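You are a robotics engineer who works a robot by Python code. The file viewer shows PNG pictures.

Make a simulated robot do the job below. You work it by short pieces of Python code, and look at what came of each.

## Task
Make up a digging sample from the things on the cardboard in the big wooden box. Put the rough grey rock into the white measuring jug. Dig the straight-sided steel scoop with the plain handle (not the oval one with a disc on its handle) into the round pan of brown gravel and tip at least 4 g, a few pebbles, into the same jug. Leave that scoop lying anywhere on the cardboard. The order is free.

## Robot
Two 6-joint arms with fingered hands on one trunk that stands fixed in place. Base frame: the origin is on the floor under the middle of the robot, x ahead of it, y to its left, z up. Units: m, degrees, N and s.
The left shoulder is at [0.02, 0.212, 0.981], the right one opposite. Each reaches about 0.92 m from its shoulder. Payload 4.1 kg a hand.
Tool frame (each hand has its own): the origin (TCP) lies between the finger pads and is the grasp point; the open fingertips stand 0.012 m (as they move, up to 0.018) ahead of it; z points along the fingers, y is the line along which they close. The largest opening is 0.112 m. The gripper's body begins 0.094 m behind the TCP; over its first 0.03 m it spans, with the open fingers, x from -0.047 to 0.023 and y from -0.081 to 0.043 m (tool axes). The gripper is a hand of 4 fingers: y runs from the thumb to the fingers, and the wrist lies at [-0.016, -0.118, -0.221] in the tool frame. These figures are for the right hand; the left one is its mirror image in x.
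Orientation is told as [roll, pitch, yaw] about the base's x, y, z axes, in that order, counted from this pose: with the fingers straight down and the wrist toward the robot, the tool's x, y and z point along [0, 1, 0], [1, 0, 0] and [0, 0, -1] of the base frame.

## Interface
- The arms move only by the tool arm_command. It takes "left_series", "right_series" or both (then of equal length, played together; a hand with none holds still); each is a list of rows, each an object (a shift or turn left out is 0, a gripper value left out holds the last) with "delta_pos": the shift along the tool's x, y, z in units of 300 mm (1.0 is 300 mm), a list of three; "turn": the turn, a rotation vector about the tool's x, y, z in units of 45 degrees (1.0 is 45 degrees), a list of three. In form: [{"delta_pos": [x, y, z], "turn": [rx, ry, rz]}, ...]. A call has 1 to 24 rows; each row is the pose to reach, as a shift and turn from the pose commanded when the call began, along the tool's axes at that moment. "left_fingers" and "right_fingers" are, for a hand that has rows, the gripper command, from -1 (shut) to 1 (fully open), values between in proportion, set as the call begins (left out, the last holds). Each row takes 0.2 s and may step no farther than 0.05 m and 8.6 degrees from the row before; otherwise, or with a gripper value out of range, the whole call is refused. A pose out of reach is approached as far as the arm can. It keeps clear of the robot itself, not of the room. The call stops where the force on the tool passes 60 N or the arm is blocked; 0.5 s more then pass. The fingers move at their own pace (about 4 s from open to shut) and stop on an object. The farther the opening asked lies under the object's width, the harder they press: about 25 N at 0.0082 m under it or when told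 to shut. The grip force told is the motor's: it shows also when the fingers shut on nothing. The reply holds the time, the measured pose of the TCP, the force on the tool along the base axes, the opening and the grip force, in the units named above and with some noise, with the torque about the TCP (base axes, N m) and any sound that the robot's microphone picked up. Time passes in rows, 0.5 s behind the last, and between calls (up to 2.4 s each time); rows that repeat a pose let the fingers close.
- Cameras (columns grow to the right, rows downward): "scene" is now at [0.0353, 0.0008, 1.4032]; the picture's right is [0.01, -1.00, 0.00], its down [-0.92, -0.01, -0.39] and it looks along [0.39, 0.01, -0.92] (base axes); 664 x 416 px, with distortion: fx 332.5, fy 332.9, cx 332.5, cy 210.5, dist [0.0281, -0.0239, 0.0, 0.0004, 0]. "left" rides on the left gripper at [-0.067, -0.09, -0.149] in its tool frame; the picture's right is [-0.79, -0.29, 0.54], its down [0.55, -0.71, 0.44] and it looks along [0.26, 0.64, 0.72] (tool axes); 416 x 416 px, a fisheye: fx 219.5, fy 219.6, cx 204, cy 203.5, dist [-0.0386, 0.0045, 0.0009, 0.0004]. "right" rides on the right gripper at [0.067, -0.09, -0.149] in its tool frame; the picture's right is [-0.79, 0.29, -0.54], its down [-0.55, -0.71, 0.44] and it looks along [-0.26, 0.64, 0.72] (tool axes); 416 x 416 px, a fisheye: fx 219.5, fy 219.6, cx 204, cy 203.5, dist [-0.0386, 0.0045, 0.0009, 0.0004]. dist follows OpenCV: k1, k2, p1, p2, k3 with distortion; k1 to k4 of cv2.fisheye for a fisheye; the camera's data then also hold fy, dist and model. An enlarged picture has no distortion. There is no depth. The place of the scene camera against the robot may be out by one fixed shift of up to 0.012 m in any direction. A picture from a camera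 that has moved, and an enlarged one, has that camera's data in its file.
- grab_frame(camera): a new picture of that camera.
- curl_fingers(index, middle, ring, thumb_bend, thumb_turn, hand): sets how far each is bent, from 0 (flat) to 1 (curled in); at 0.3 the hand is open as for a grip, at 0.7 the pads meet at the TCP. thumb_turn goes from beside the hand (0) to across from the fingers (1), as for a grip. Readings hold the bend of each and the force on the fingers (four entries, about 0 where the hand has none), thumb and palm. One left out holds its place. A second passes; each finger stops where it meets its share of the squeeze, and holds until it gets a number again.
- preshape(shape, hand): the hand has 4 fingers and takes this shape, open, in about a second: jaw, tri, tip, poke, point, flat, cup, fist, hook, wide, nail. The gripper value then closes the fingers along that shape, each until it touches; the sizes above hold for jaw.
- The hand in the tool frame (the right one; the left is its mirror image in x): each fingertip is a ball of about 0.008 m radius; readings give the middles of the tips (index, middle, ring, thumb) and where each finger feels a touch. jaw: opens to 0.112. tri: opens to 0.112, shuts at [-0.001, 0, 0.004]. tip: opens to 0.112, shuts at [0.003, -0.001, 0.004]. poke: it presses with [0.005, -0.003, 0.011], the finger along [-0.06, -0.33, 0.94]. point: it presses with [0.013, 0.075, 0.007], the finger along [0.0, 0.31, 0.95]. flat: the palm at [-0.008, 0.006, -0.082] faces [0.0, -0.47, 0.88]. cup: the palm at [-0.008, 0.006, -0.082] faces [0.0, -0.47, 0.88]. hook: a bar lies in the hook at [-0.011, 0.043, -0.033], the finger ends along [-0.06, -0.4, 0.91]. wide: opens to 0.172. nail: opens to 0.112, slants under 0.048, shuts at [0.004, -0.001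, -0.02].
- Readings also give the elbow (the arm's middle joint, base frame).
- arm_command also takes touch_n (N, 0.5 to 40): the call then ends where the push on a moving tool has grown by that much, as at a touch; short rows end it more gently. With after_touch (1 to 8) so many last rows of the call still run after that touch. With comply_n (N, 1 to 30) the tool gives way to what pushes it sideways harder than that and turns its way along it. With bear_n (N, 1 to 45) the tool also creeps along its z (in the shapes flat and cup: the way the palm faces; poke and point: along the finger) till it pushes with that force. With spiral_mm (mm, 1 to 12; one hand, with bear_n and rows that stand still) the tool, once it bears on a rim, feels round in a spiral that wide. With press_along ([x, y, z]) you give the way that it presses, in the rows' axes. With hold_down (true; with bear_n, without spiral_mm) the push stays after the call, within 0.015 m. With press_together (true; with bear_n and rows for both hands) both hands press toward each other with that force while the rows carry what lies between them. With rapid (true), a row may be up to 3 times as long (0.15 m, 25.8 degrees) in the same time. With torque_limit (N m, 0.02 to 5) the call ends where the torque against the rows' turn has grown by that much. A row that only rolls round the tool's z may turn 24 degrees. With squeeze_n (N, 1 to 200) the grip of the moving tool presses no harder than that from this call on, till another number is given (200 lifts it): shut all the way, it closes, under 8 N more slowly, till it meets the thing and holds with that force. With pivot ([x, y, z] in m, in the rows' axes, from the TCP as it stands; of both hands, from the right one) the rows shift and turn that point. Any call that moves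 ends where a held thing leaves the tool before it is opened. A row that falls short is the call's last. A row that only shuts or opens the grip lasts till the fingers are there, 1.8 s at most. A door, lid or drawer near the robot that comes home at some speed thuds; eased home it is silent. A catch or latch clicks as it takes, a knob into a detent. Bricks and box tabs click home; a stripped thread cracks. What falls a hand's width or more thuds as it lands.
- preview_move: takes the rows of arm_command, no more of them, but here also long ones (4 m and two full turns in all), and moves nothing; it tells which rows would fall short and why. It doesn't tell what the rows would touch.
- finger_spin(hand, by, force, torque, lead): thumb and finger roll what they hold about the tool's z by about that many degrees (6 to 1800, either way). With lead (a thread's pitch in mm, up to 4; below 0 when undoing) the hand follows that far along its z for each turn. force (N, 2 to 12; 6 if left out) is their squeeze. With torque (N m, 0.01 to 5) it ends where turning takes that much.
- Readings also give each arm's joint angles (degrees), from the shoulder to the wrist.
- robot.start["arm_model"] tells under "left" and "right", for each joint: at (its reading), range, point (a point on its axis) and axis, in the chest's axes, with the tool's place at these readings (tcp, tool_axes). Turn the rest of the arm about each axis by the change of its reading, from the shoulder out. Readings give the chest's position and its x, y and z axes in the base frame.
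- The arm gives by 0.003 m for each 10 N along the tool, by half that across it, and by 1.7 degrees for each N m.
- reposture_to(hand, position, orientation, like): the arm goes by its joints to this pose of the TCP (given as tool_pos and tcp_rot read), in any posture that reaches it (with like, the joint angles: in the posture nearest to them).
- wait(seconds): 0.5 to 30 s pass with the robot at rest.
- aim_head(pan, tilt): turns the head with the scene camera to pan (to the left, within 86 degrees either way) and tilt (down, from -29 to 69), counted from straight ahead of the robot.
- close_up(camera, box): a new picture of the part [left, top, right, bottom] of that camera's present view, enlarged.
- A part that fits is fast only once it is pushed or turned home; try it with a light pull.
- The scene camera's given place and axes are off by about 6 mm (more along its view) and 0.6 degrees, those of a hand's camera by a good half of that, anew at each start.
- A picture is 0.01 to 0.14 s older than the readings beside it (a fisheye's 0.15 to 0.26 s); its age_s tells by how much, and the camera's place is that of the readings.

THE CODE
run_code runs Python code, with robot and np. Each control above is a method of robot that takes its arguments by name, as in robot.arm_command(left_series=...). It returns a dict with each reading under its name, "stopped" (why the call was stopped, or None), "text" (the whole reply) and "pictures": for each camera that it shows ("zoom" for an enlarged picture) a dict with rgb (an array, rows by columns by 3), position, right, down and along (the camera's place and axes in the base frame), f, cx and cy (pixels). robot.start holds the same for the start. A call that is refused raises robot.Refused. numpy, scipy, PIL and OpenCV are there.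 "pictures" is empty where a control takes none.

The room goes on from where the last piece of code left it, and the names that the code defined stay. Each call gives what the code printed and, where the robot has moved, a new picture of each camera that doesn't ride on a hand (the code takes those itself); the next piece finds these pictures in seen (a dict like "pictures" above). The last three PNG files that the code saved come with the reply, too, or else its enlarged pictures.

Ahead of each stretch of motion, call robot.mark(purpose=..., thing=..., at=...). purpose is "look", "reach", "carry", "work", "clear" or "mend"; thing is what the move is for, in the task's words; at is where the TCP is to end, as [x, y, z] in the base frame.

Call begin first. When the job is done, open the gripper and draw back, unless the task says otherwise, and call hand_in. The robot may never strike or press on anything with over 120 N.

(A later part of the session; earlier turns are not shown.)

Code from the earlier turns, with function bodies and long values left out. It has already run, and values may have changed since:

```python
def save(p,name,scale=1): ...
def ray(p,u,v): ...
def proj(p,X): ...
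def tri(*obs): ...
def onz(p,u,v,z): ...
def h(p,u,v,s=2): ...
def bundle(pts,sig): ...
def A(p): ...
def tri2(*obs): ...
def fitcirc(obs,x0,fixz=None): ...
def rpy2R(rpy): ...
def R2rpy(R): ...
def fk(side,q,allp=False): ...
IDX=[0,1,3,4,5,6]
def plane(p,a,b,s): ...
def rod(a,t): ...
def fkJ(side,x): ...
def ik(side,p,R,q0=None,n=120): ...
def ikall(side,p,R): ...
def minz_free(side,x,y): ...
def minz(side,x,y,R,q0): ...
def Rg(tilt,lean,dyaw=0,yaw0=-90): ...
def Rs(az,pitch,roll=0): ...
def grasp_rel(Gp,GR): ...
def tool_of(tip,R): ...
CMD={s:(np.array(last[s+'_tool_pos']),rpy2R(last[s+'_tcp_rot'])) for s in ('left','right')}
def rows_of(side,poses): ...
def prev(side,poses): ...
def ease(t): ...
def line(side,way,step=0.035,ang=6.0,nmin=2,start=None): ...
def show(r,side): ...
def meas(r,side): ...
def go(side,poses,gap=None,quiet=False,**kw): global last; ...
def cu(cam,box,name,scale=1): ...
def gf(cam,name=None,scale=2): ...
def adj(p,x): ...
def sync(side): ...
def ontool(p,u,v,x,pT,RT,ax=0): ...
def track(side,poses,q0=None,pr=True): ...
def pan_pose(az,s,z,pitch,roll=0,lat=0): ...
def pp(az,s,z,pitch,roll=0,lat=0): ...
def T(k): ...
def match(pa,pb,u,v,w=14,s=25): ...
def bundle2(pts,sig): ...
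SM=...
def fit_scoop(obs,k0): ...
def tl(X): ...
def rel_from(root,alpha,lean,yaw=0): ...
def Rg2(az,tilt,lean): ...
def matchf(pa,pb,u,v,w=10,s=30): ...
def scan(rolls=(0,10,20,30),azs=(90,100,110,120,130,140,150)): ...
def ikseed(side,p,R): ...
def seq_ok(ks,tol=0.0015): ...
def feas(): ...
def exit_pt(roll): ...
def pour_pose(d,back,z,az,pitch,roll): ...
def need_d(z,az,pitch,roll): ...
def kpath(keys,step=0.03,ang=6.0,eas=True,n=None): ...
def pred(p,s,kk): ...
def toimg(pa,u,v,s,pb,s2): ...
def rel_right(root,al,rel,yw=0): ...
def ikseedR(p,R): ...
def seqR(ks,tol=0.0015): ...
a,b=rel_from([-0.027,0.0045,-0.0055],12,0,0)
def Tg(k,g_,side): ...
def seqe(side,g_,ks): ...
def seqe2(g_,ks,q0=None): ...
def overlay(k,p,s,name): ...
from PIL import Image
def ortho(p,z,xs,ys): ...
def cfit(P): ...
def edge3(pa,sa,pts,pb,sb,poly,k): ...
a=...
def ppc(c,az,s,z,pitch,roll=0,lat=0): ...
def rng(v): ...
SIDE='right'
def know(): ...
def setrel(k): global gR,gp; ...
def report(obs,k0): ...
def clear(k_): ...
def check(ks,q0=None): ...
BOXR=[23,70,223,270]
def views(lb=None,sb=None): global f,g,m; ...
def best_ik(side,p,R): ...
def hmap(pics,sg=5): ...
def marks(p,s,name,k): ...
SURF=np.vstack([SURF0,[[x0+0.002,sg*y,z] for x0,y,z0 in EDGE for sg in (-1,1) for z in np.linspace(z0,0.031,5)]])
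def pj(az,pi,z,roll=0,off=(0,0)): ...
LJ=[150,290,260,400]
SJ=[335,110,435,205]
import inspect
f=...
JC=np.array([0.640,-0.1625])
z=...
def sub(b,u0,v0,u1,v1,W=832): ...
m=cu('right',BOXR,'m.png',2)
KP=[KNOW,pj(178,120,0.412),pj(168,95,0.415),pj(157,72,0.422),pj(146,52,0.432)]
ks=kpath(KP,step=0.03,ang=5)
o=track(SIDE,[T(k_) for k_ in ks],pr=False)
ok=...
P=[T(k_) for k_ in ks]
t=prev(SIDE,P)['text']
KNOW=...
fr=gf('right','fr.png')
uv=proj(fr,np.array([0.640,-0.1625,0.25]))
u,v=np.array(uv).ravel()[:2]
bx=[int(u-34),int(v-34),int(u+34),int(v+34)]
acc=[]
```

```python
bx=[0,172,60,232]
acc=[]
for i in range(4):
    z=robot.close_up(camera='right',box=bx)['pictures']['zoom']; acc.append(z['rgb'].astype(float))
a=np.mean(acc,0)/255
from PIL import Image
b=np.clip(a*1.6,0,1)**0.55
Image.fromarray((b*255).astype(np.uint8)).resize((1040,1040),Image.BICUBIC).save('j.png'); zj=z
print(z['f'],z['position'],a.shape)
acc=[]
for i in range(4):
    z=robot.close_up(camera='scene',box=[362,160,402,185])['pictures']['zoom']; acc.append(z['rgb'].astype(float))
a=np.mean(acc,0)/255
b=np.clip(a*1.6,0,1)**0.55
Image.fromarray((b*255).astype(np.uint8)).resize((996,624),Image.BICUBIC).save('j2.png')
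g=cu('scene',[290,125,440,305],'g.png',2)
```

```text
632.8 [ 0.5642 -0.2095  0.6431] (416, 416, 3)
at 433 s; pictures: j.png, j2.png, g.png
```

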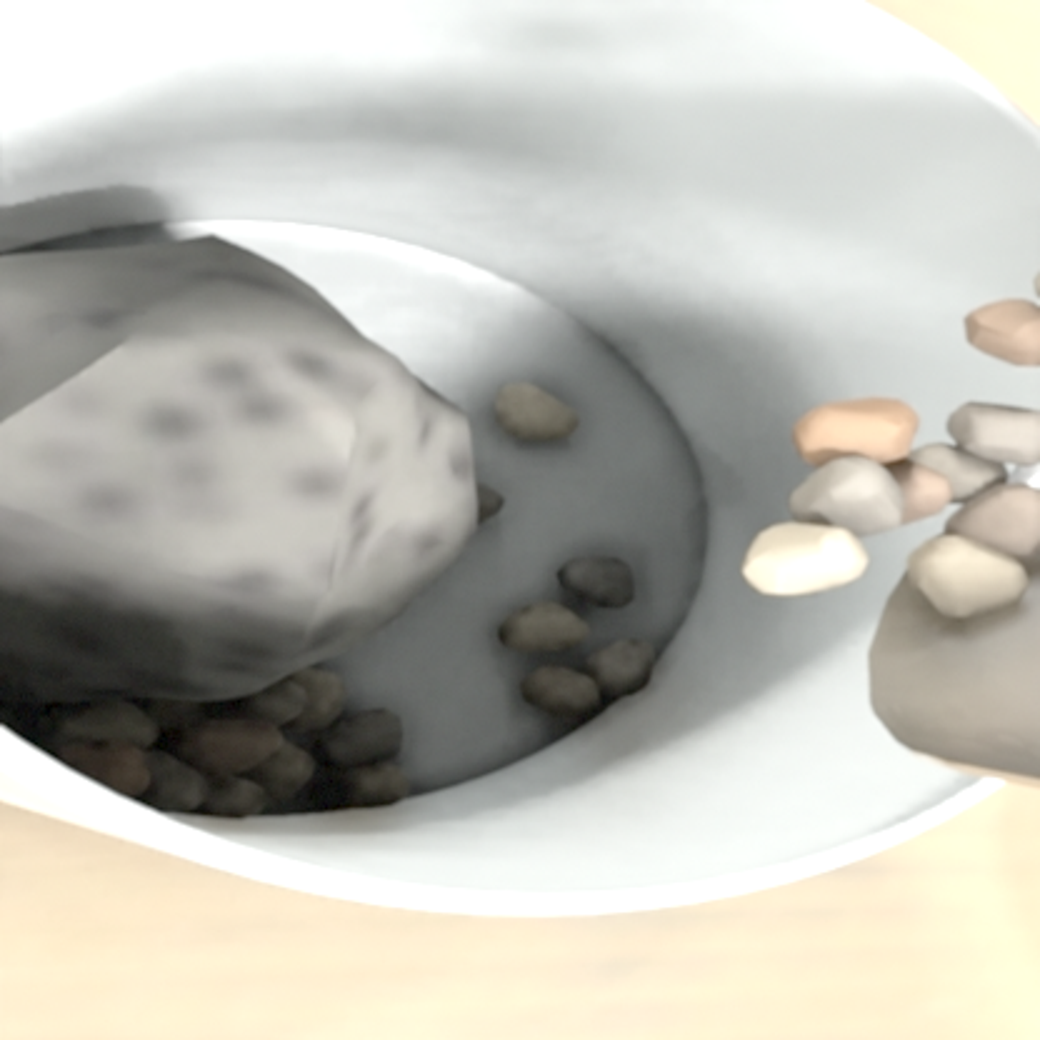

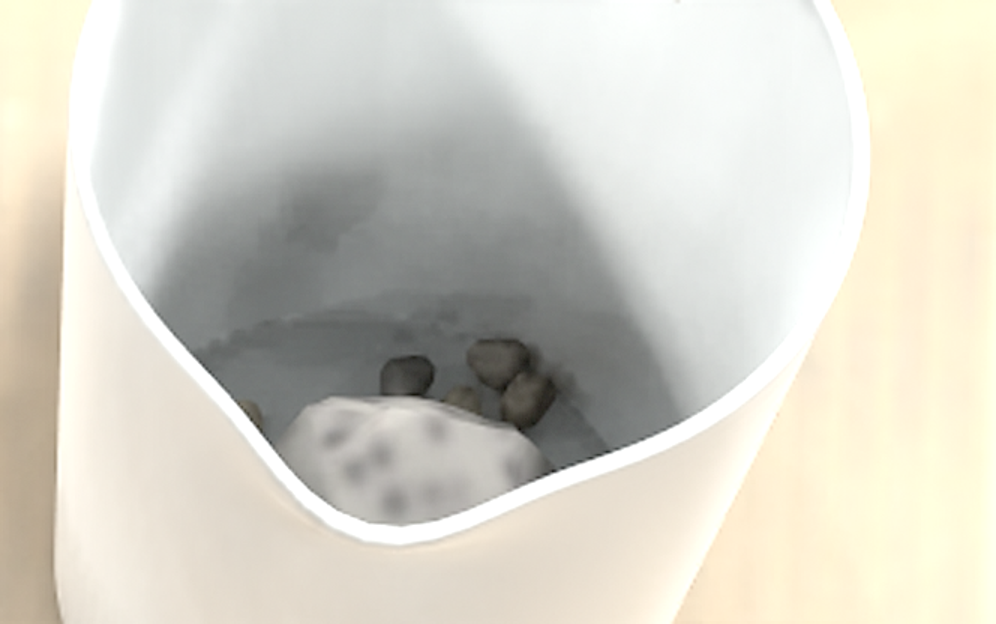

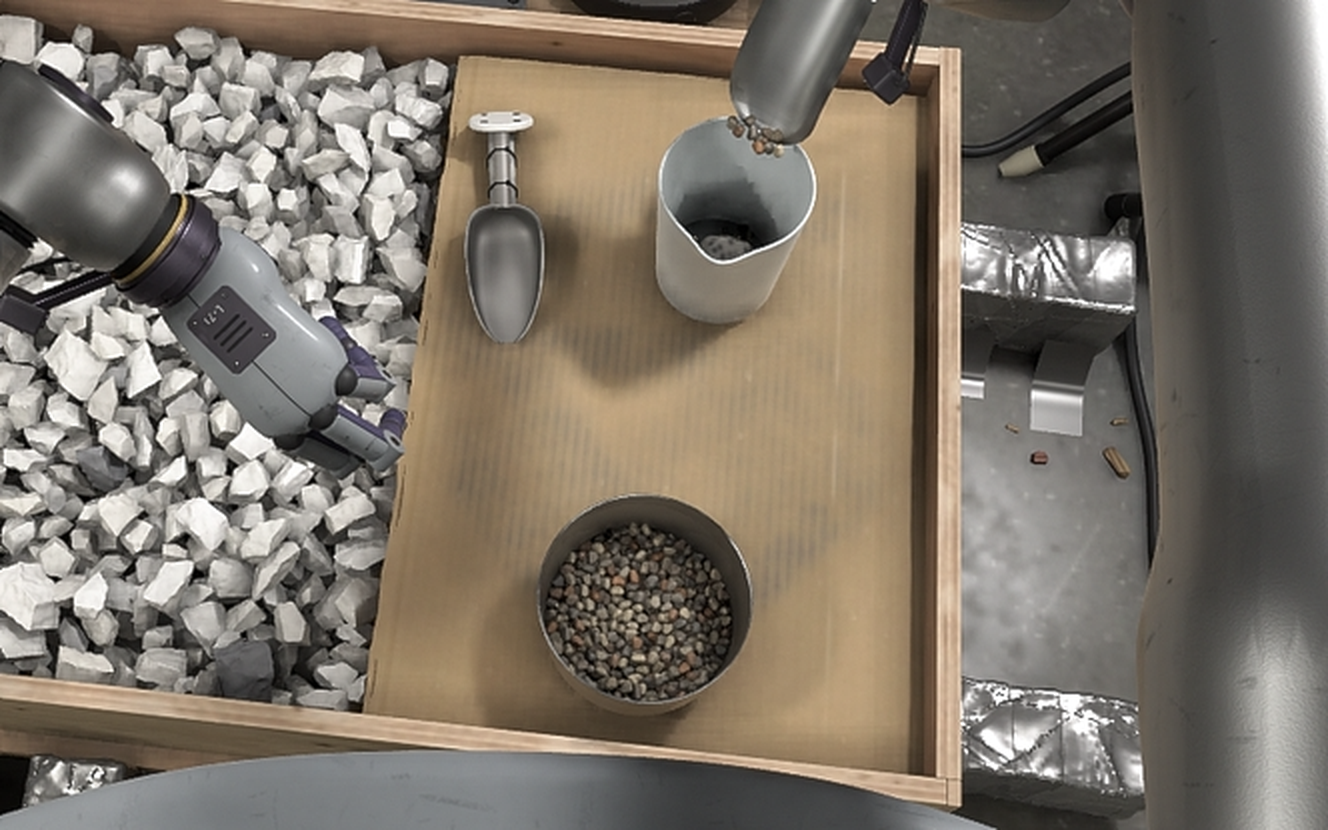

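```python
s0=robot.start['pictures']['scene']; print(s0['rgb'].shape, s0['along'])
X=onz(g,1040/2,457/2,0.0) if False else None
def ktcp(tx,ty,ztip,az,pi_):
    k_=np.array([0,0,ztip,az,pi_,0.]); p,R=T(k_); k_[:2]=np.array([tx,ty])-p[:2]; return k_
KD=ktcp(0.475,-0.16,0.2435,85,4); print(KD,T(KD)[0])
KP=[KNOW,pj(118,36,0.445),pj(92,14,0.458),pj(78,-4,0.470,off=(-0.005,0.005)),ktcp(0.53,-0.24,0.47,76,-16),ktcp(0.475,-0.18,0.40,80,-12),ktcp(0.475,-0.16,0.30,85,0)]
ks=kpath(KP,step=0.04,ang=6.0)
o=track(SIDE,[T(k_) for k_ in ks],pr=False)
HB=np.array([[x,y,z] for x in (-0.052,-0.013,0.026) for y,z in ((0.025,0.012),(0.05,-0.03),(0.055,-0.06),(0.045,-0.1),(0.03,-0.142),(-0.02,0.012))])
for k_,(q,e) in zip(ks,o):
    R=Rs(*k_[3:]); p,RT=T(k_); X=np.vstack([k_[:3]+SURF@R.T,k_[:3]+np.linspace(SM['root'],SM['end'],8)@R.T]); Hh=p+HB@RT.T
    dj=lambda X: np.hypot(np.maximum(np.hypot(*(X[:,:2]-JC).T)-0.068,0),np.maximum(X[:,2]-0.389,0)).min()
    print(np.array(k_).round(3),q[IDX],e,round(dj(X),3),round(dj(Hh),3),p.round(3))
P=[T(k_) for k_ in ks]; print(len(P))
if len(P)<=24: print(prev(SIDE,P)['text'])
```

```text
(416, 664, 3) [ 0.3919  0.0051 -0.92  ]
[ 0.49335673 -0.00598704  0.2435     85.          4.          0.        ] [ 0.475      -0.16        0.27791227]
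[  0.663  -0.179   0.417 142.931  50.552   0.   ] [  5.9  82.7  64.3  -2.3 -13.2 -69.5] 0.0 0.025 0.142 [ 0.726 -0.232  0.553]
[  0.662  -0.18    0.417 139.257  48.723   0.   ] [  6.1  82.9  61.1   8.1 -10.1 -76.3] 0.0 0.025 0.142 [ 0.724 -0.24   0.551]
[  0.66   -0.181   0.418 135.067  46.508   0.   ] [  7.4  83.2  54.5  34.4  -4.3 -99.4] 0.0011 0.026 0.141 [ 0.721 -0.248  0.549]
[  0.658  -0.181   0.419 130.449  43.906   0.   ] [   8.7   82.9   54.2   41.5   -4.4 -102.7] 0.0058 0.028 0.139 [ 0.717 -0.258  0.545]
[  0.656  -0.182   0.421 125.495  40.918   0.   ] [  14.2   82.7   50.5   95.8   -2.1 -155.7] 0.0087 0.029 0.138 [ 0.712 -0.269  0.541]
[  0.653  -0.182   0.422 120.293  37.557   0.   ] [  17.    82.8   50.6  116.1   -2.8 -172. ] 0.0072 0.03 0.135 [ 0.705 -0.28   0.536]
[  0.651  -0.182   0.423 114.913  33.825   0.   ] [  18.6   82.7   51.1  121.3   -3.6 -172. ] 0.0075 0.032 0.133 [ 0.696 -0.29   0.53 ]
[  0.649  -0.181   0.424 109.363  29.664   0.   ] [  20.5   82.5   52.   126.7   -3.7 -172. ] 0.0075 0.033 0.129 [ 0.686 -0.3    0.522]
[  0.647  -0.179   0.425 103.761  25.105   0.   ] [  22.7   82.4   53.5  132.2   -3.  -172. ] 0.0075 0.035 0.124 [ 0.674 -0.309  0.513]
[ 0.645 -0.177  0.427 98.251 20.202  0.   ] [  25.    82.3   55.8  137.8   -1.1 -172. ] 0.0079 0.036 0.119 [ 0.66  -0.316  0.503]
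[ 0.643 -0.175  0.429 92.977 15.023  0.   ] [  27.5   82.3   59.   143.1    2.  -172. ] 0.0095 0.038 0.113 [ 0.646 -0.321  0.492]
[ 0.642 -0.172  0.431 87.634  9.496  0.   ] [ 20.1  83.2  59.3  30.9  -0.6 -46.5] 0.0 0.041 0.106 [ 0.631 -0.323  0.48 ]
[ 0.64  -0.168  0.433 82.301  3.576  0.   ] [ 25.8  84.   55.9  68.4   5.6 -80.7] 0.0 0.044 0.099 [ 0.615 -0.321  0.467]
[ 0.638 -0.162  0.437 78.568 -2.346  0.   ] [ 30.1  85.4  56.2  85.8  10.9 -95.2] 0.0 0.046 0.09 [ 0.602 -0.316  0.454]
[ 0.624 -0.143  0.449 77.015 -8.878  0.   ] [  33.6   86.4   59.6   97.1   17.5 -104.9] 0.0 0.046 0.076 [ 0.583 -0.297  0.448]
[  0.588  -0.104   0.467  76.121 -15.023   0.   ] [  37.1   86.3   71.2  114.9   26.6 -124.2] 0.0 0.053 0.069 [ 0.546 -0.256  0.449]
[  0.558  -0.074   0.466  76.251 -15.796   0.   ] [  38.4   87.    80.   126.7   32.3 -139. ] 0.0 0.055 0.069 [ 0.516 -0.226  0.446]
[  0.531  -0.048   0.441  77.683 -14.529   0.   ] [  39.    90.4   82.7  132.9   35.5 -149. ] 0.0 0.051 0.062 [ 0.492 -0.201  0.425]
[  0.511  -0.029   0.41   79.452 -12.684   0.   ] [  39.1   94.5   81.4  135.9   36.4 -155. ] 0.0 0.051 0.064 [ 0.477 -0.184  0.398]
[  0.503  -0.018   0.382  80.951 -10.399   0.   ] [  38.6   97.7   78.5  138.3   35.7 -159.1] 0.0 0.053 0.052 [ 0.473 -0.174  0.377]
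[ 0.497 -0.011  0.353 82.42  -7.036  0.   ] [  37.7  100.5   76.2  142.9   35.  -165.3] 0.0 0.056 0.047 [ 0.472 -0.167  0.357]
[ 0.494 -0.006  0.325 83.798 -3.366  0.   ] [  36.6  103.1   73.8  148.1   34.5 -171.9] 0.0 0.057 0.043 [ 0.472 -0.163  0.339]
[ 0.494 -0.004  0.3   85.     0.     0.   ] [  35.9  105.6   68.4  147.2   31.2 -172. ] 0.0068 0.056 0.038 [ 0.475 -0.16   0.324]
23
right hand would fall short: row 3, 4, 5, 6, 7, 8, 9, 10, 11, 12 (row 3: the arm can't take that pose from this posture; short by 0.003 m and 1.0 degrees; another posture of the arm reaches the last pose)
right fingertips at the last pose, as now bent (base frame): [[0.492, -0.154, 0.32], [0.49, -0.17, 0.312], [0.454, -0.19, 0.337], [0.465, -0.157, 0.322]]
at 436 s; pictures: scene
```

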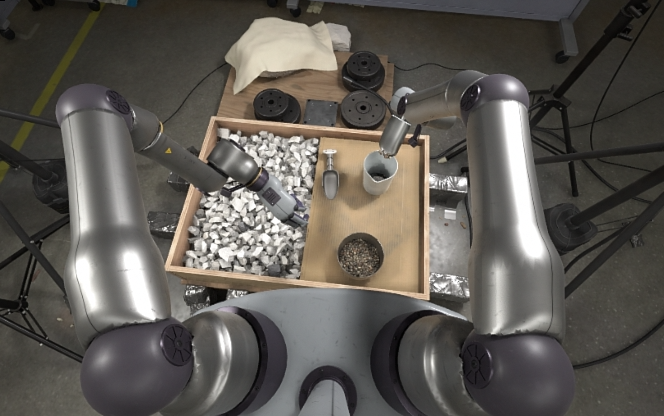

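```python
def ktc(tx,ty,tz,az,pi_):
    k_=np.array([0,0,0,az,pi_,0.]); p,R=T(k_); k_[:3]=np.array([tx,ty,tz])-p; return k_
def rep(ks):
    o=track(SIDE,[T(k_) for k_ in ks],pr=False)
    for k_,(q,e) in zip(ks,o):
        R=Rs(*k_[3:]); p,RT=T(k_); X=np.vstack([k_[:3]+SURF@R.T,k_[:3]+np.linspace(SM['root'],SM['end'],8)@R.T]); Hh=p+HB@RT.T
        dj=lambda X: np.hypot(np.maximum(np.hypot(*(X[:,:2]-JC).T)-0.068,0),np.maximum(X[:,2]-0.389,0)).min()
        print(np.array(k_).round(3),q[IDX],e,round(dj(X),3),round(dj(Hh),3),p.round(3),clear(k_)[0],round(X[:,2].min(),3))
KP=[KNOW,ktc(0.655,-0.235,0.555,122,44),ktc(0.56,-0.215,0.53,98,26),ktc(0.485,-0.18,0.45,84,2),ktc(0.468,-0.162,0.335,83,-14)]
ks=kpath(KP,step=0.035,ang=6.0); rep(ks)
P=[T(k_) for k_ in ks]; print(len(P))
if len(P)<=24: print(prev(SIDE,P)['text'])
im=np.concatenate([s0['rgb'][190:270,425:490],seen['scene']['rgb'][190:270,425:490]],1)
Image.fromarray(im).resize((im.shape[1]*8,im.shape[0]*8),Image.BICUBIC).save('cmp.png')
```

```text
[  0.657  -0.176   0.418 142.646  51.312   0.   ] [  5.4  81.6  67.6   0.6 -16.1 -72.3] 0.0 0.026 0.143 [ 0.718 -0.228  0.555] 0.2565 0.415
[  0.647  -0.172   0.42  138.512  50.26    0.   ] [  4.8  80.5  69.1  10.6 -17.3 -78.1] 0.0 0.028 0.144 [ 0.706 -0.23   0.556] 0.2489 0.417
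[  0.636  -0.167   0.423 133.76   48.786   0.   ] [  4.4  79.4  70.9  19.9 -18.9 -82.4] 0.0 0.031 0.144 [ 0.692 -0.233  0.557] 0.2401 0.42
[  0.624  -0.161   0.426 128.559  46.863   0.   ] [  4.   78.3  73.1  27.6 -21.  -84.5] 0.0 0.034 0.145 [ 0.676 -0.234  0.556] 0.2308 0.423
[  0.611  -0.152   0.428 123.084  44.505   0.   ] [  3.6  77.3  75.7  33.4 -23.2 -84.1] 0.0 0.037 0.144 [ 0.659 -0.235  0.555] 0.2212 0.426
[  0.597  -0.142   0.431 117.385  41.596   0.   ] [  3.4  76.3  78.8  37.6 -25.5 -81.4] 0.0 0.04 0.143 [ 0.639 -0.234  0.553] 0.2088 0.429
[  0.582  -0.127   0.435 111.466  37.863   0.   ] [  3.1  75.5  82.2  40.  -27.5 -76.2] 0.0 0.043 0.141 [ 0.617 -0.231  0.55 ] 0.1965 0.432
[  0.567  -0.11    0.438 105.671  33.451   0.   ] [  3.   74.9  86.2  40.  -29.2 -68.1] 0.0 0.052 0.137 [ 0.594 -0.225  0.544] 0.1852 0.436
[  0.553  -0.093   0.44  100.383  28.58    0.   ] [  3.2  74.9  90.4  37.1 -30.9 -57.4] 0.0 0.064 0.13 [ 0.571 -0.218  0.536] 0.1757 0.438
[ 0.541 -0.077  0.44  95.775 23.374  0.   ] [  3.9  75.5  94.6  31.5 -33.  -45. ] 0.0 0.073 0.12 [ 0.549 -0.212  0.524] 0.1676 0.438
[ 0.529 -0.06   0.437 91.191 17.416  0.   ] [  5.1  77.2  98.7  23.7 -36.3 -30.9] 0.0 0.077 0.107 [ 0.527 -0.203  0.506] 0.1596 0.436
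[ 0.519 -0.044  0.432 87.266 11.199  0.   ] [  7.2  80.  102.   15.1 -40.6 -17.7] 0.0 0.077 0.095 [ 0.507 -0.193  0.485] 0.1515 0.431
[ 0.51  -0.031  0.425 84.704  5.313  0.   ] [  9.9  83.3 103.4   6.8 -44.5  -7.6] 0.0 0.074 0.085 [ 0.491 -0.184  0.463] 0.139 0.425
[ 0.504 -0.022  0.418 83.815  0.187  0.   ] [ 13.2  86.7 102.5  -1.3 -46.5  -0.8] 0.0 0.067 0.077 [ 0.482 -0.178  0.442] 0.1232 0.418
[ 0.499 -0.016  0.403 83.416 -4.305  0.   ] [ 16.9  90.9  99.3  -9.  -47.2   4.3] 0.0 0.059 0.07 [ 0.476 -0.173  0.414] 0.1011 0.393
[ 0.496 -0.011  0.384 83.16  -8.2    0.   ] [ 20.4  95.5  94.3 -16.2 -46.9   8.9] 0.0 0.056 0.056 [ 0.472 -0.168  0.385] 0.0768 0.365
[  0.494  -0.008   0.366  83.033 -11.448   0.   ] [ 23.6 100.1  88.5 -22.9 -45.8  13.2] 0.0 0.059 0.05 [ 0.469 -0.164  0.358] 0.0562 0.34
[  0.492  -0.006   0.35   83.    -14.      0.   ] [ 26.3 104.   82.9 -28.8 -44.4  17.3] 0.0 0.061 0.05 [ 0.468 -0.162  0.335] 0.0421 0.318
18
every row is in reach
right fingertips at the last pose, as now bent (base frame): [[0.485, -0.156, 0.333], [0.483, -0.169, 0.322], [0.446, -0.193, 0.341], [0.458, -0.158, 0.334]]
at 438 s; pictures: scene, cmp.png
```

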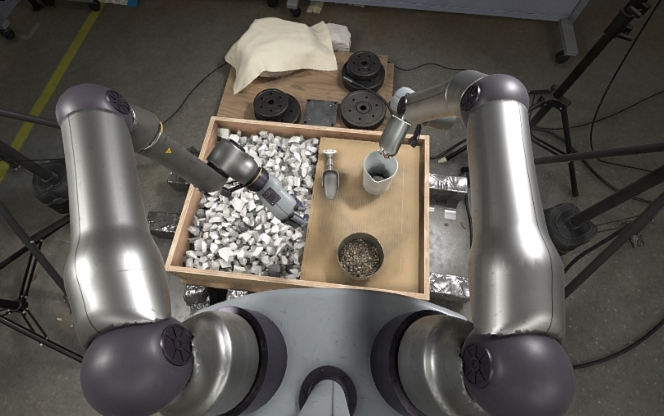

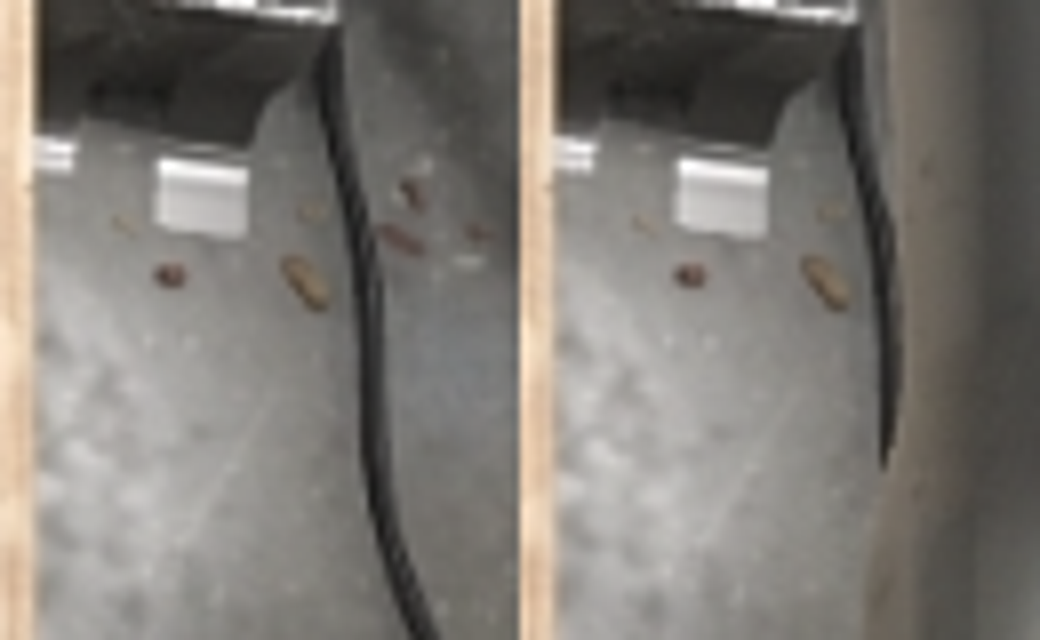

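```python
KP=[KNOW,ktc(0.655,-0.235,0.553,122,43),ktc(0.56,-0.215,0.52,98,21),ktc(0.485,-0.18,0.44,84,-7),ktc(0.468,-0.162,0.335,83,-20)]
ks=kpath(KP,step=0.035,ang=6.0); rep(ks)
P=[T(k_) for k_ in ks]
t=prev(SIDE,P)['text']; print(len(P),t)
if t.startswith('every row'):
    robot.mark(purpose="carry",thing="the straight-sided steel scoop, to the cardboard",at=[0.472,-0.16,0.278])
    r=go(SIDE,P); KNOW=np.array(KP[-1])
    fl=gf('left',None) if False else robot.grab_frame(camera='left')['pictures']['left']
    uv=proj(fl,[0.48,-0.09,0.29])[0]; print(uv)
    u,v=np.clip(uv,75,341); LD=[int(u-75),int(v-75),int(u+75),int(v+75)]; SD=[305,165,425,265]
    views(LD,SD)
```

```text
[  0.656  -0.175   0.418 142.474  51.196   0.   ] [  5.4  81.6  67.7   1.1 -16.1 -72.5] 0.0 0.026 0.143 [ 0.717 -0.228  0.555] 0.2559 0.415
[  0.646  -0.171   0.42  138.149  49.966   0.   ] [  4.8  80.5  69.1  11.4 -17.2 -78.4] 0.0 0.028 0.143 [ 0.705 -0.23   0.556] 0.2476 0.417
[  0.634  -0.166   0.423 133.219  48.238   0.   ] [  4.4  79.4  70.8  20.8 -18.6 -82.6] 0.0 0.031 0.143 [ 0.69  -0.232  0.556] 0.2382 0.42
[  0.621  -0.158   0.426 127.893  45.981   0.   ] [  4.1  78.3  73.   28.5 -20.4 -84.5] 0.0 0.034 0.143 [ 0.674 -0.234  0.555] 0.2287 0.423
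[  0.608  -0.149   0.428 122.393  43.215   0.   ] [  3.9  77.2  75.5  34.1 -22.2 -83.9] 0.0 0.037 0.143 [ 0.656 -0.235  0.553] 0.2186 0.426
[  0.594  -0.137   0.432 116.764  39.708   0.   ] [  3.9  76.3  78.3  37.9 -23.7 -80.7] 0.0 0.04 0.141 [ 0.637 -0.234  0.55 ] 0.2062 0.429
[  0.579  -0.122   0.436 111.026  35.198   0.   ] [  4.   75.5  81.5  39.3 -24.8 -74.4] 0.0 0.045 0.138 [ 0.616 -0.23   0.545] 0.1946 0.433
[  0.565  -0.104   0.439 105.484  29.927   0.   ] [  4.3  75.1  85.4  37.2 -25.8 -64.5] 0.0 0.055 0.132 [ 0.594 -0.225  0.538] 0.1845 0.437
[  0.552  -0.086   0.441 100.458  24.223   0.   ] [  5.   75.2  89.8  31.2 -27.4 -51.3] 0.0 0.068 0.124 [ 0.572 -0.218  0.527] 0.1764 0.44
[ 0.541 -0.071  0.442 96.118 18.327  0.   ] [  6.4  76.1  94.2  22.6 -29.8 -36.7] 0.0 0.074 0.112 [ 0.551 -0.212  0.513] 0.1696 0.44
[ 0.53  -0.056  0.441 91.86  11.736  0.   ] [  8.5  77.8  98.3  12.6 -33.7 -21.6] 0.0 0.076 0.098 [ 0.53  -0.205  0.496] 0.1642 0.44
[ 0.521 -0.043  0.44  88.105  4.949  0.   ] [ 11.4  80.4 101.4   2.9 -38.5  -8.7] 0.0 0.074 0.086 [ 0.511 -0.197  0.477] 0.1578 0.44
[ 0.513 -0.031  0.438 85.382 -1.388  0.   ] [ 14.7  83.6 102.8  -5.7 -43.    0.9] 0.0 0.07 0.079 [ 0.496 -0.188  0.458] 0.1452 0.435
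[ 0.507 -0.023  0.436 84.027 -6.777  0.   ] [ 17.9  86.7 102.3 -13.3 -45.8   7.6] 0.0 0.067 0.075 [ 0.485 -0.18   0.441] 0.1301 0.42
[  0.501  -0.017   0.426  83.54  -11.171   0.   ] [ 21.3  90.5  99.4 -20.5 -46.9  12.6] 0.0 0.06 0.071 [ 0.479 -0.174  0.418] 0.1095 0.4
[  0.497  -0.013   0.406  83.213 -14.825   0.   ] [ 24.7  95.6  93.8 -27.3 -46.8  17. ] 0.0 0.055 0.057 [ 0.474 -0.169  0.388] 0.0832 0.372
[  0.494  -0.01    0.384  83.045 -17.763   0.   ] [ 27.8 100.7  87.2 -33.9 -45.9  21.5] 0.0 0.058 0.05 [ 0.47  -0.165  0.359] 0.0598 0.344
[  0.492  -0.008   0.367  83.    -20.      0.   ] [ 30.3 105.1  80.8 -39.7 -44.6  25.9] 0.0 0.061 0.051 [ 0.468 -0.162  0.335] 0.044 0.319
18 every row is in reach
right fingertips at the last pose, as now bent (base frame): [[0.485, -0.155, 0.334], [0.483, -0.168, 0.321], [0.446, -0.193, 0.337], [0.458, -0.158, 0.334]]
t 445.0 stopped None
  right_tool_pos [0.4689, -0.1606, 0.336]
  right_tcp_rot [39.5, 4.9, -9.8]
  right_force [-0.5, -0.9, -0.9]
  right_wrist_torque [-0.04, 0.03, 0.05]
  right_finger_gap 0.0118
  right_gripper_force 18.1
  right_shape fingers
  right_bend [0.63, 0.63, 0.84, 0.68, 1.0]
  right_finger forces [9.5, 8.0, 3.1, 0.0, 15.8, 0.0]
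  right_fingertips [[0.0071, 0.0151, 0.0064], [-0.0111, 0.0165, 0.0082], [-0.027, -0.0167, -0.0222], [-0.0003, -0.0106, 0.0026]]
  right_touch [[0.0067, 0.0093, 0.0063], [-0.011, 0.0124, 0.0039], [-0.032, 0.0049, -0.0219], [0.0, -0.0042, 0.0033]]
  right_joint angles [30.0, 104.9, 0.0, 80.9, -39.6, -44.4, 25.9]
  right joints allow a turn about the tool's z of [50.0, -50.0]
  cmd [ 0.468 -0.162  0.335] [ 39.6   4.9 -10. ]
[252.69385544 287.55363712]
at 446 s; pictures: scene, m.png, f.png, g.png
```

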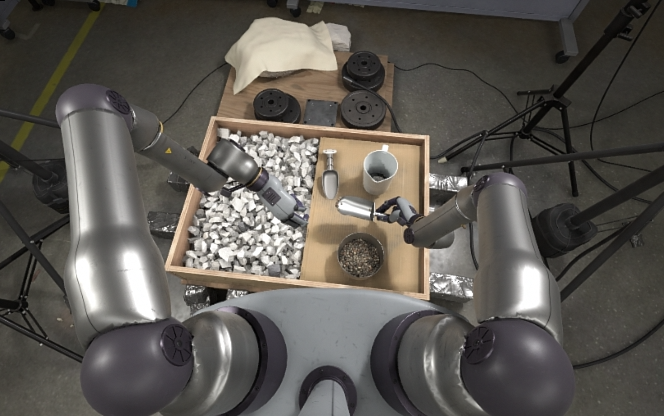

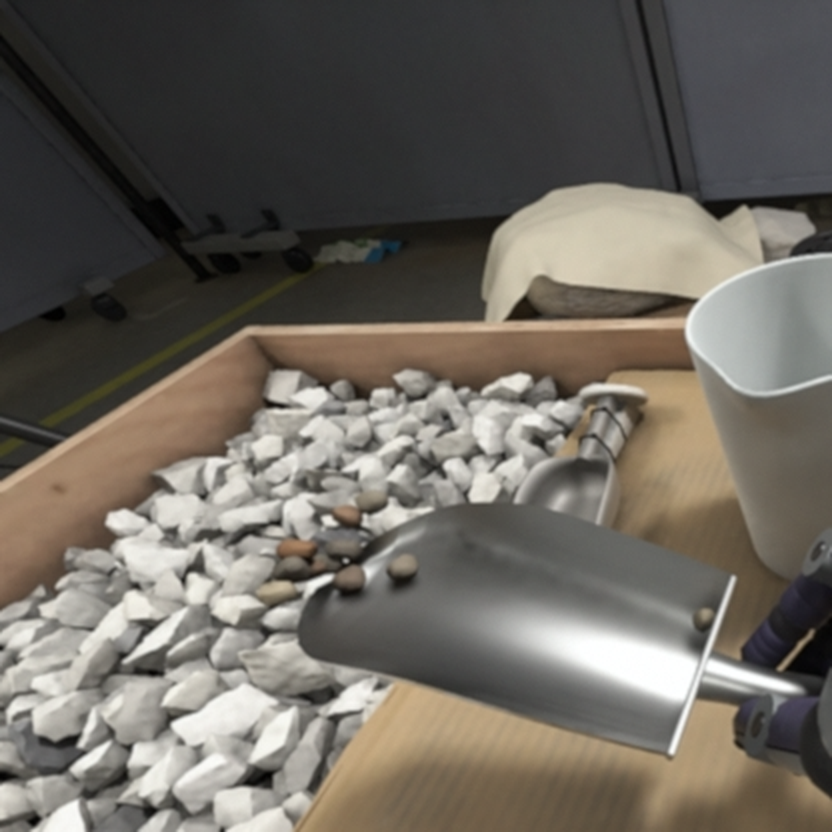

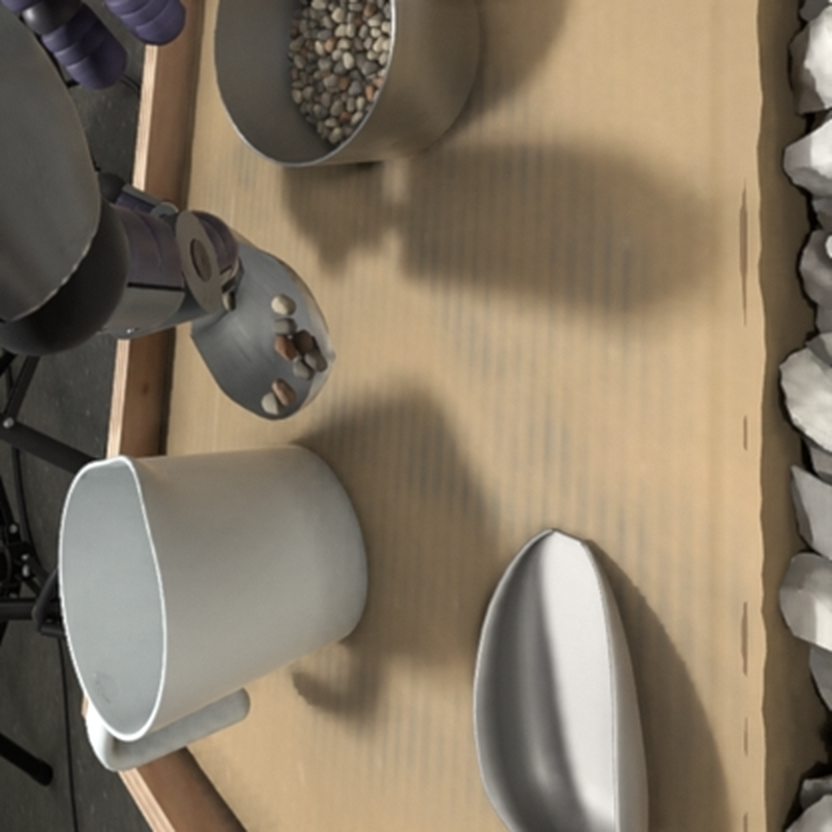

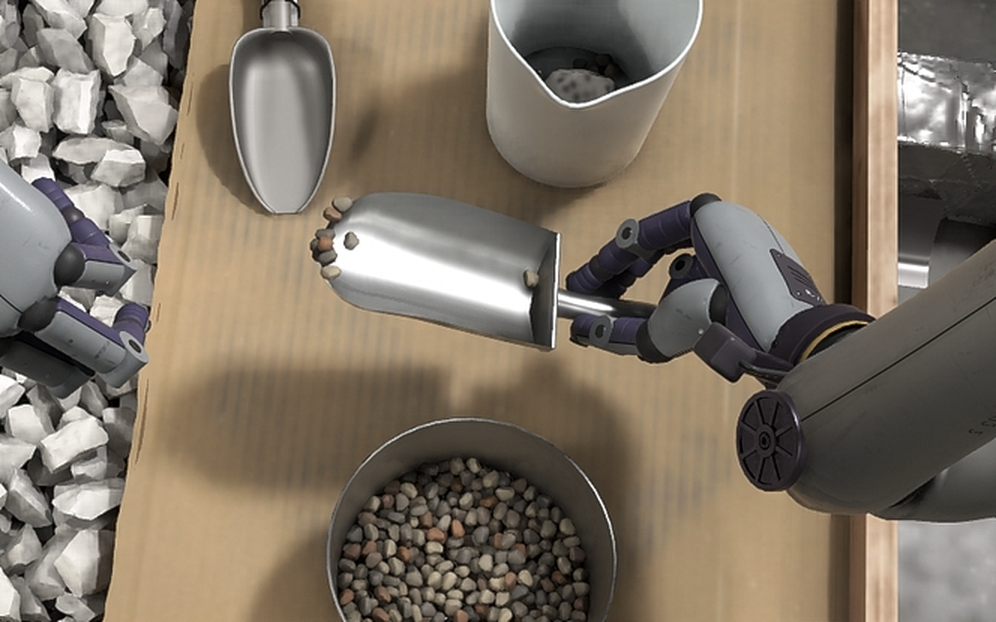

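```python
R=Rs(*KNOW[3:])
def tri(obs):
    A_=np.zeros((3,3)); b_=np.zeros(3)
    for p_,u,v in obs:
        o,d=ray(p_,u,v); d=d/np.linalg.norm(d); M=np.eye(3)-np.outer(d,d); A_+=M; b_+=M@o
    return np.linalg.solve(A_,b_)
for nm,a_,b_,c_ in (('beige',(275,592),(283,305),(330,272)),('grey',(371,500),(271,404),(342,204)),('orange',(296,549),(285,347),(323,243)),('brown',(346,515),(284,392),(331,214))):
    X=tri([(m,a_[0]/2,a_[1]/2),(f,b_[0]/2,b_[1]/2)]); print(nm,X.round(4),((X-KNOW[:3])@R).round(4))
views(LD,[325,190,385,228])
```

```text
beige [ 0.4656 -0.0155  0.3905] [-0.0018  0.0251  0.026 ]
grey [ 0.5058 -0.0225  0.3906] [-0.0036 -0.0156  0.0268]
orange [ 0.4813 -0.0123  0.3921] [0.0036 0.0099 0.0258]
brown [ 0.4995 -0.0158  0.3894] [ 0.0015 -0.0086  0.0237]
at 449 s; pictures: m.png, f.png, g.png
```

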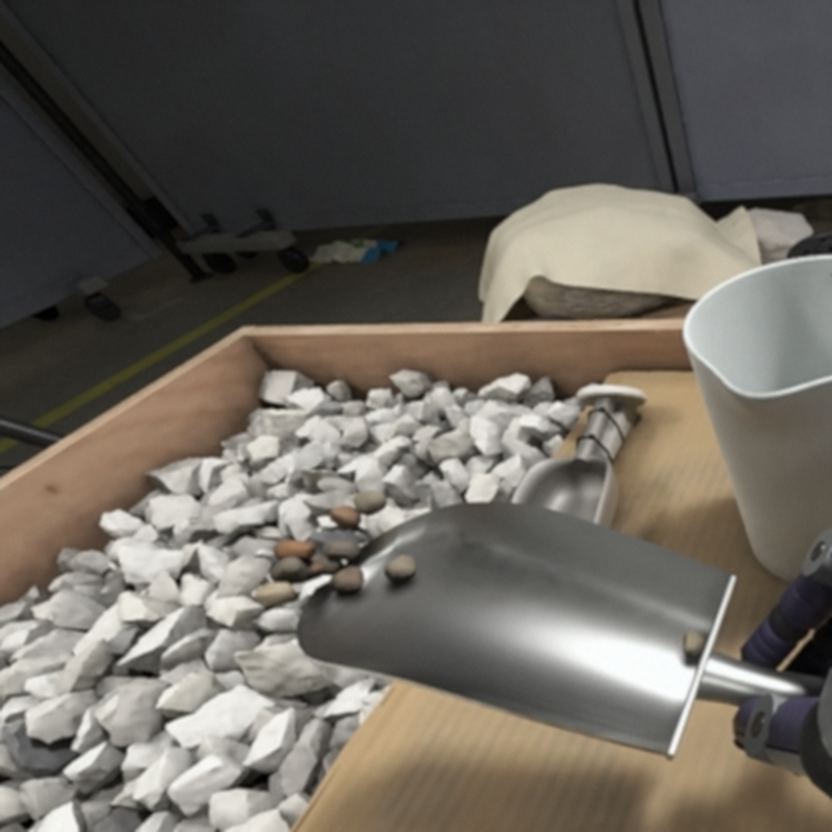

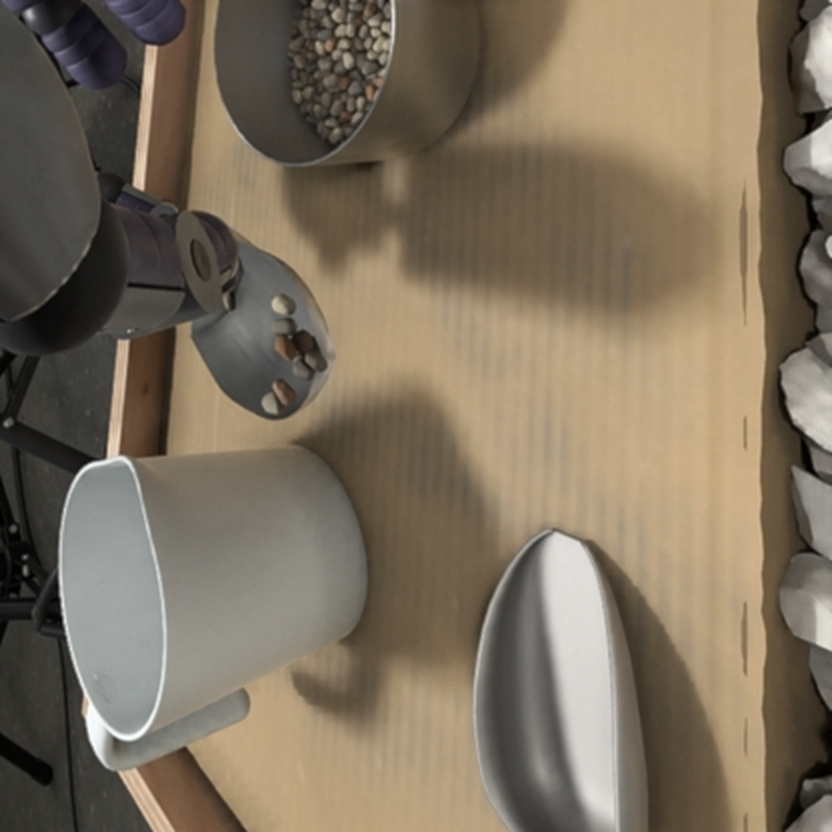

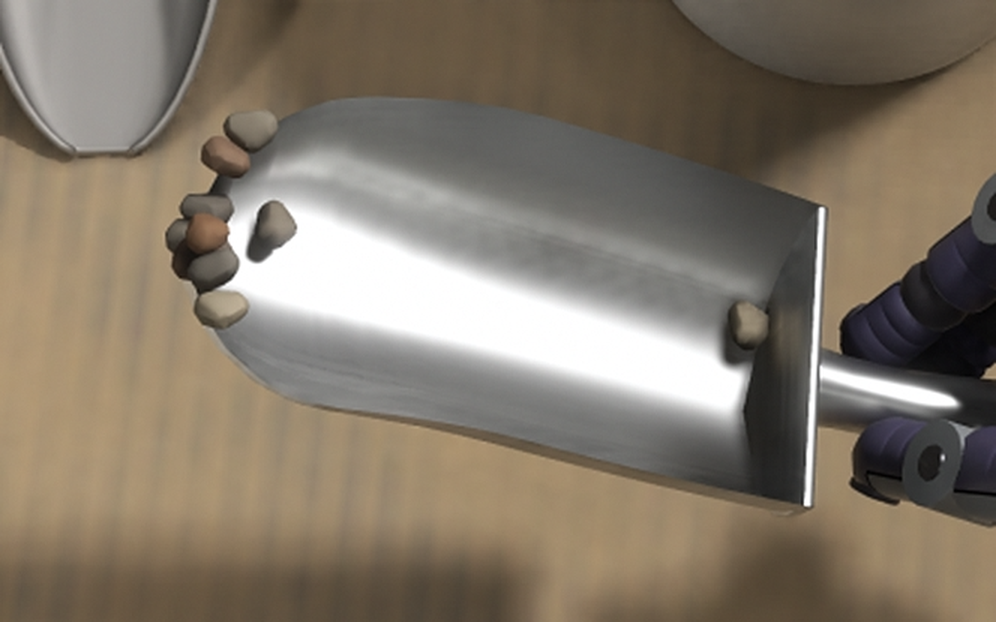

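```python
KD=ktcp(0.472,-0.16,0.2435,85,3); print(KD,clear(KD))
K1=KD.copy(); K1[2]+=0.014
ks=kpath([KNOW,K1],step=0.018,ang=4.0); rep(ks)
P=[T(k_) for k_ in ks]
t=prev(SIDE,P)['text']; print(len(P),t)
if t.startswith('every row'):
    robot.mark(purpose="carry",thing="the straight-sided steel scoop, laid on the cardboard",at=[float(v) for v in T(KD)[0]])
    r=go(SIDE,P,quiet=True); print(r['stopped'],r['right_force'])
    if not r['stopped']:
        p0,Rr=CMD[SIDE]
        r=go(SIDE,[(p0-np.array([0,0,0.003*(i+1)]),Rr) for i in range(7)],touch_n=1.2)
    print(know())
    views(LD,SD)
```

```text
[ 0.49040701 -0.00541227  0.2435     85.          3.          0.        ] [0.0362, 0.0605, 0.0684, 0.2433]
[  0.492  -0.008   0.356  83.198 -17.72    0.   ] [ 29.2 105.3  80.4 -36.5 -43.9  23. ] 0.0 0.061 0.05 [ 0.468 -0.163  0.33 ] 0.0413 0.316
[  0.491  -0.007   0.34   83.484 -14.434   0.   ] [ 27.5 105.7  79.6 -31.6 -42.9  18.9] 0.0 0.06 0.049 [ 0.469 -0.164  0.324] 0.0378 0.308
[  0.491  -0.007   0.322  83.822 -10.545   0.   ] [ 25.4 106.4  78.4 -25.6 -41.9  13.8] 0.0 0.06 0.047 [ 0.469 -0.164  0.316] 0.0351 0.298
[ 0.491 -0.007  0.302 84.178 -6.455  0.   ] [ 23.1 107.4  76.6 -19.1 -40.8   8.3] 0.0 0.059 0.045 [ 0.47  -0.164  0.308] 0.033 0.288
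[ 0.491 -0.006  0.284 84.516 -2.566  0.   ] [ 20.9 108.5  74.5 -12.7 -39.8   2.9] 0.0 0.059 0.043 [ 0.471 -0.163  0.3  ] 0.0337 0.278
[ 0.491 -0.006  0.268 84.802  0.72   0.   ] [ 18.9 109.7  72.2  -7.1 -39.   -1.9] 0.0 0.059 0.042 [ 0.471 -0.161  0.294] 0.0346 0.268
[ 0.49  -0.005  0.258 85.     3.     0.   ] [ 17.6 110.6  70.4  -3.1 -38.4  -5.3] 0.0 0.059 0.041 [ 0.472 -0.16   0.289] 0.0353 0.257
7 every row is in reach
right fingertips at the last pose, as now bent (base frame): [[0.489, -0.154, 0.285], [0.487, -0.171, 0.278], [0.451, -0.189, 0.304], [0.462, -0.157, 0.288]]
None [0.4, 0.3, -1.3]
t 455.4 stopped None
  right_tool_pos [0.4716, -0.1603, 0.2693]
  right_tcp_rot [16.6, 3.5, -9.7]
  right_force [-0.5, 0.3, -0.8]
  right_wrist_torque [0.0, -0.02, 0.01]
  right_finger_gap 0.0117
  right_gripper_force 17.7
  right_shape fingers
  right_bend [0.63, 0.62, 0.84, 0.68, 1.0]
  right_finger forces [9.6, 8.1, 1.7, 0.0, 15.8, 0.1]
  right_fingertips [[0.0071, 0.0151, 0.0064], [-0.0111, 0.0165, 0.0082], [-0.027, -0.0167, -0.0222], [-0.0003, -0.0106, 0.0026]]
  right_touch [[0.0073, 0.01, 0.007], [-0.011, 0.0126, 0.0039], [-0.0321, 0.0043, -0.021], [-0.0001, -0.0057, 0.0031]]
  right_joint angles [18.5, 114.1, 0.0, 64.1, -4.2, -35.3, -4.9]
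  right joints allow a turn about the tool's z of [60.0, -50.0]
  cmd [ 0.472  -0.16    0.2682] [16.6  3.3 -9.7]
[ 0.49040701 -0.00541227  0.2365     85.          3.          0.        ]
at 456 s; pictures: scene, m.png, f.png, g.png
```

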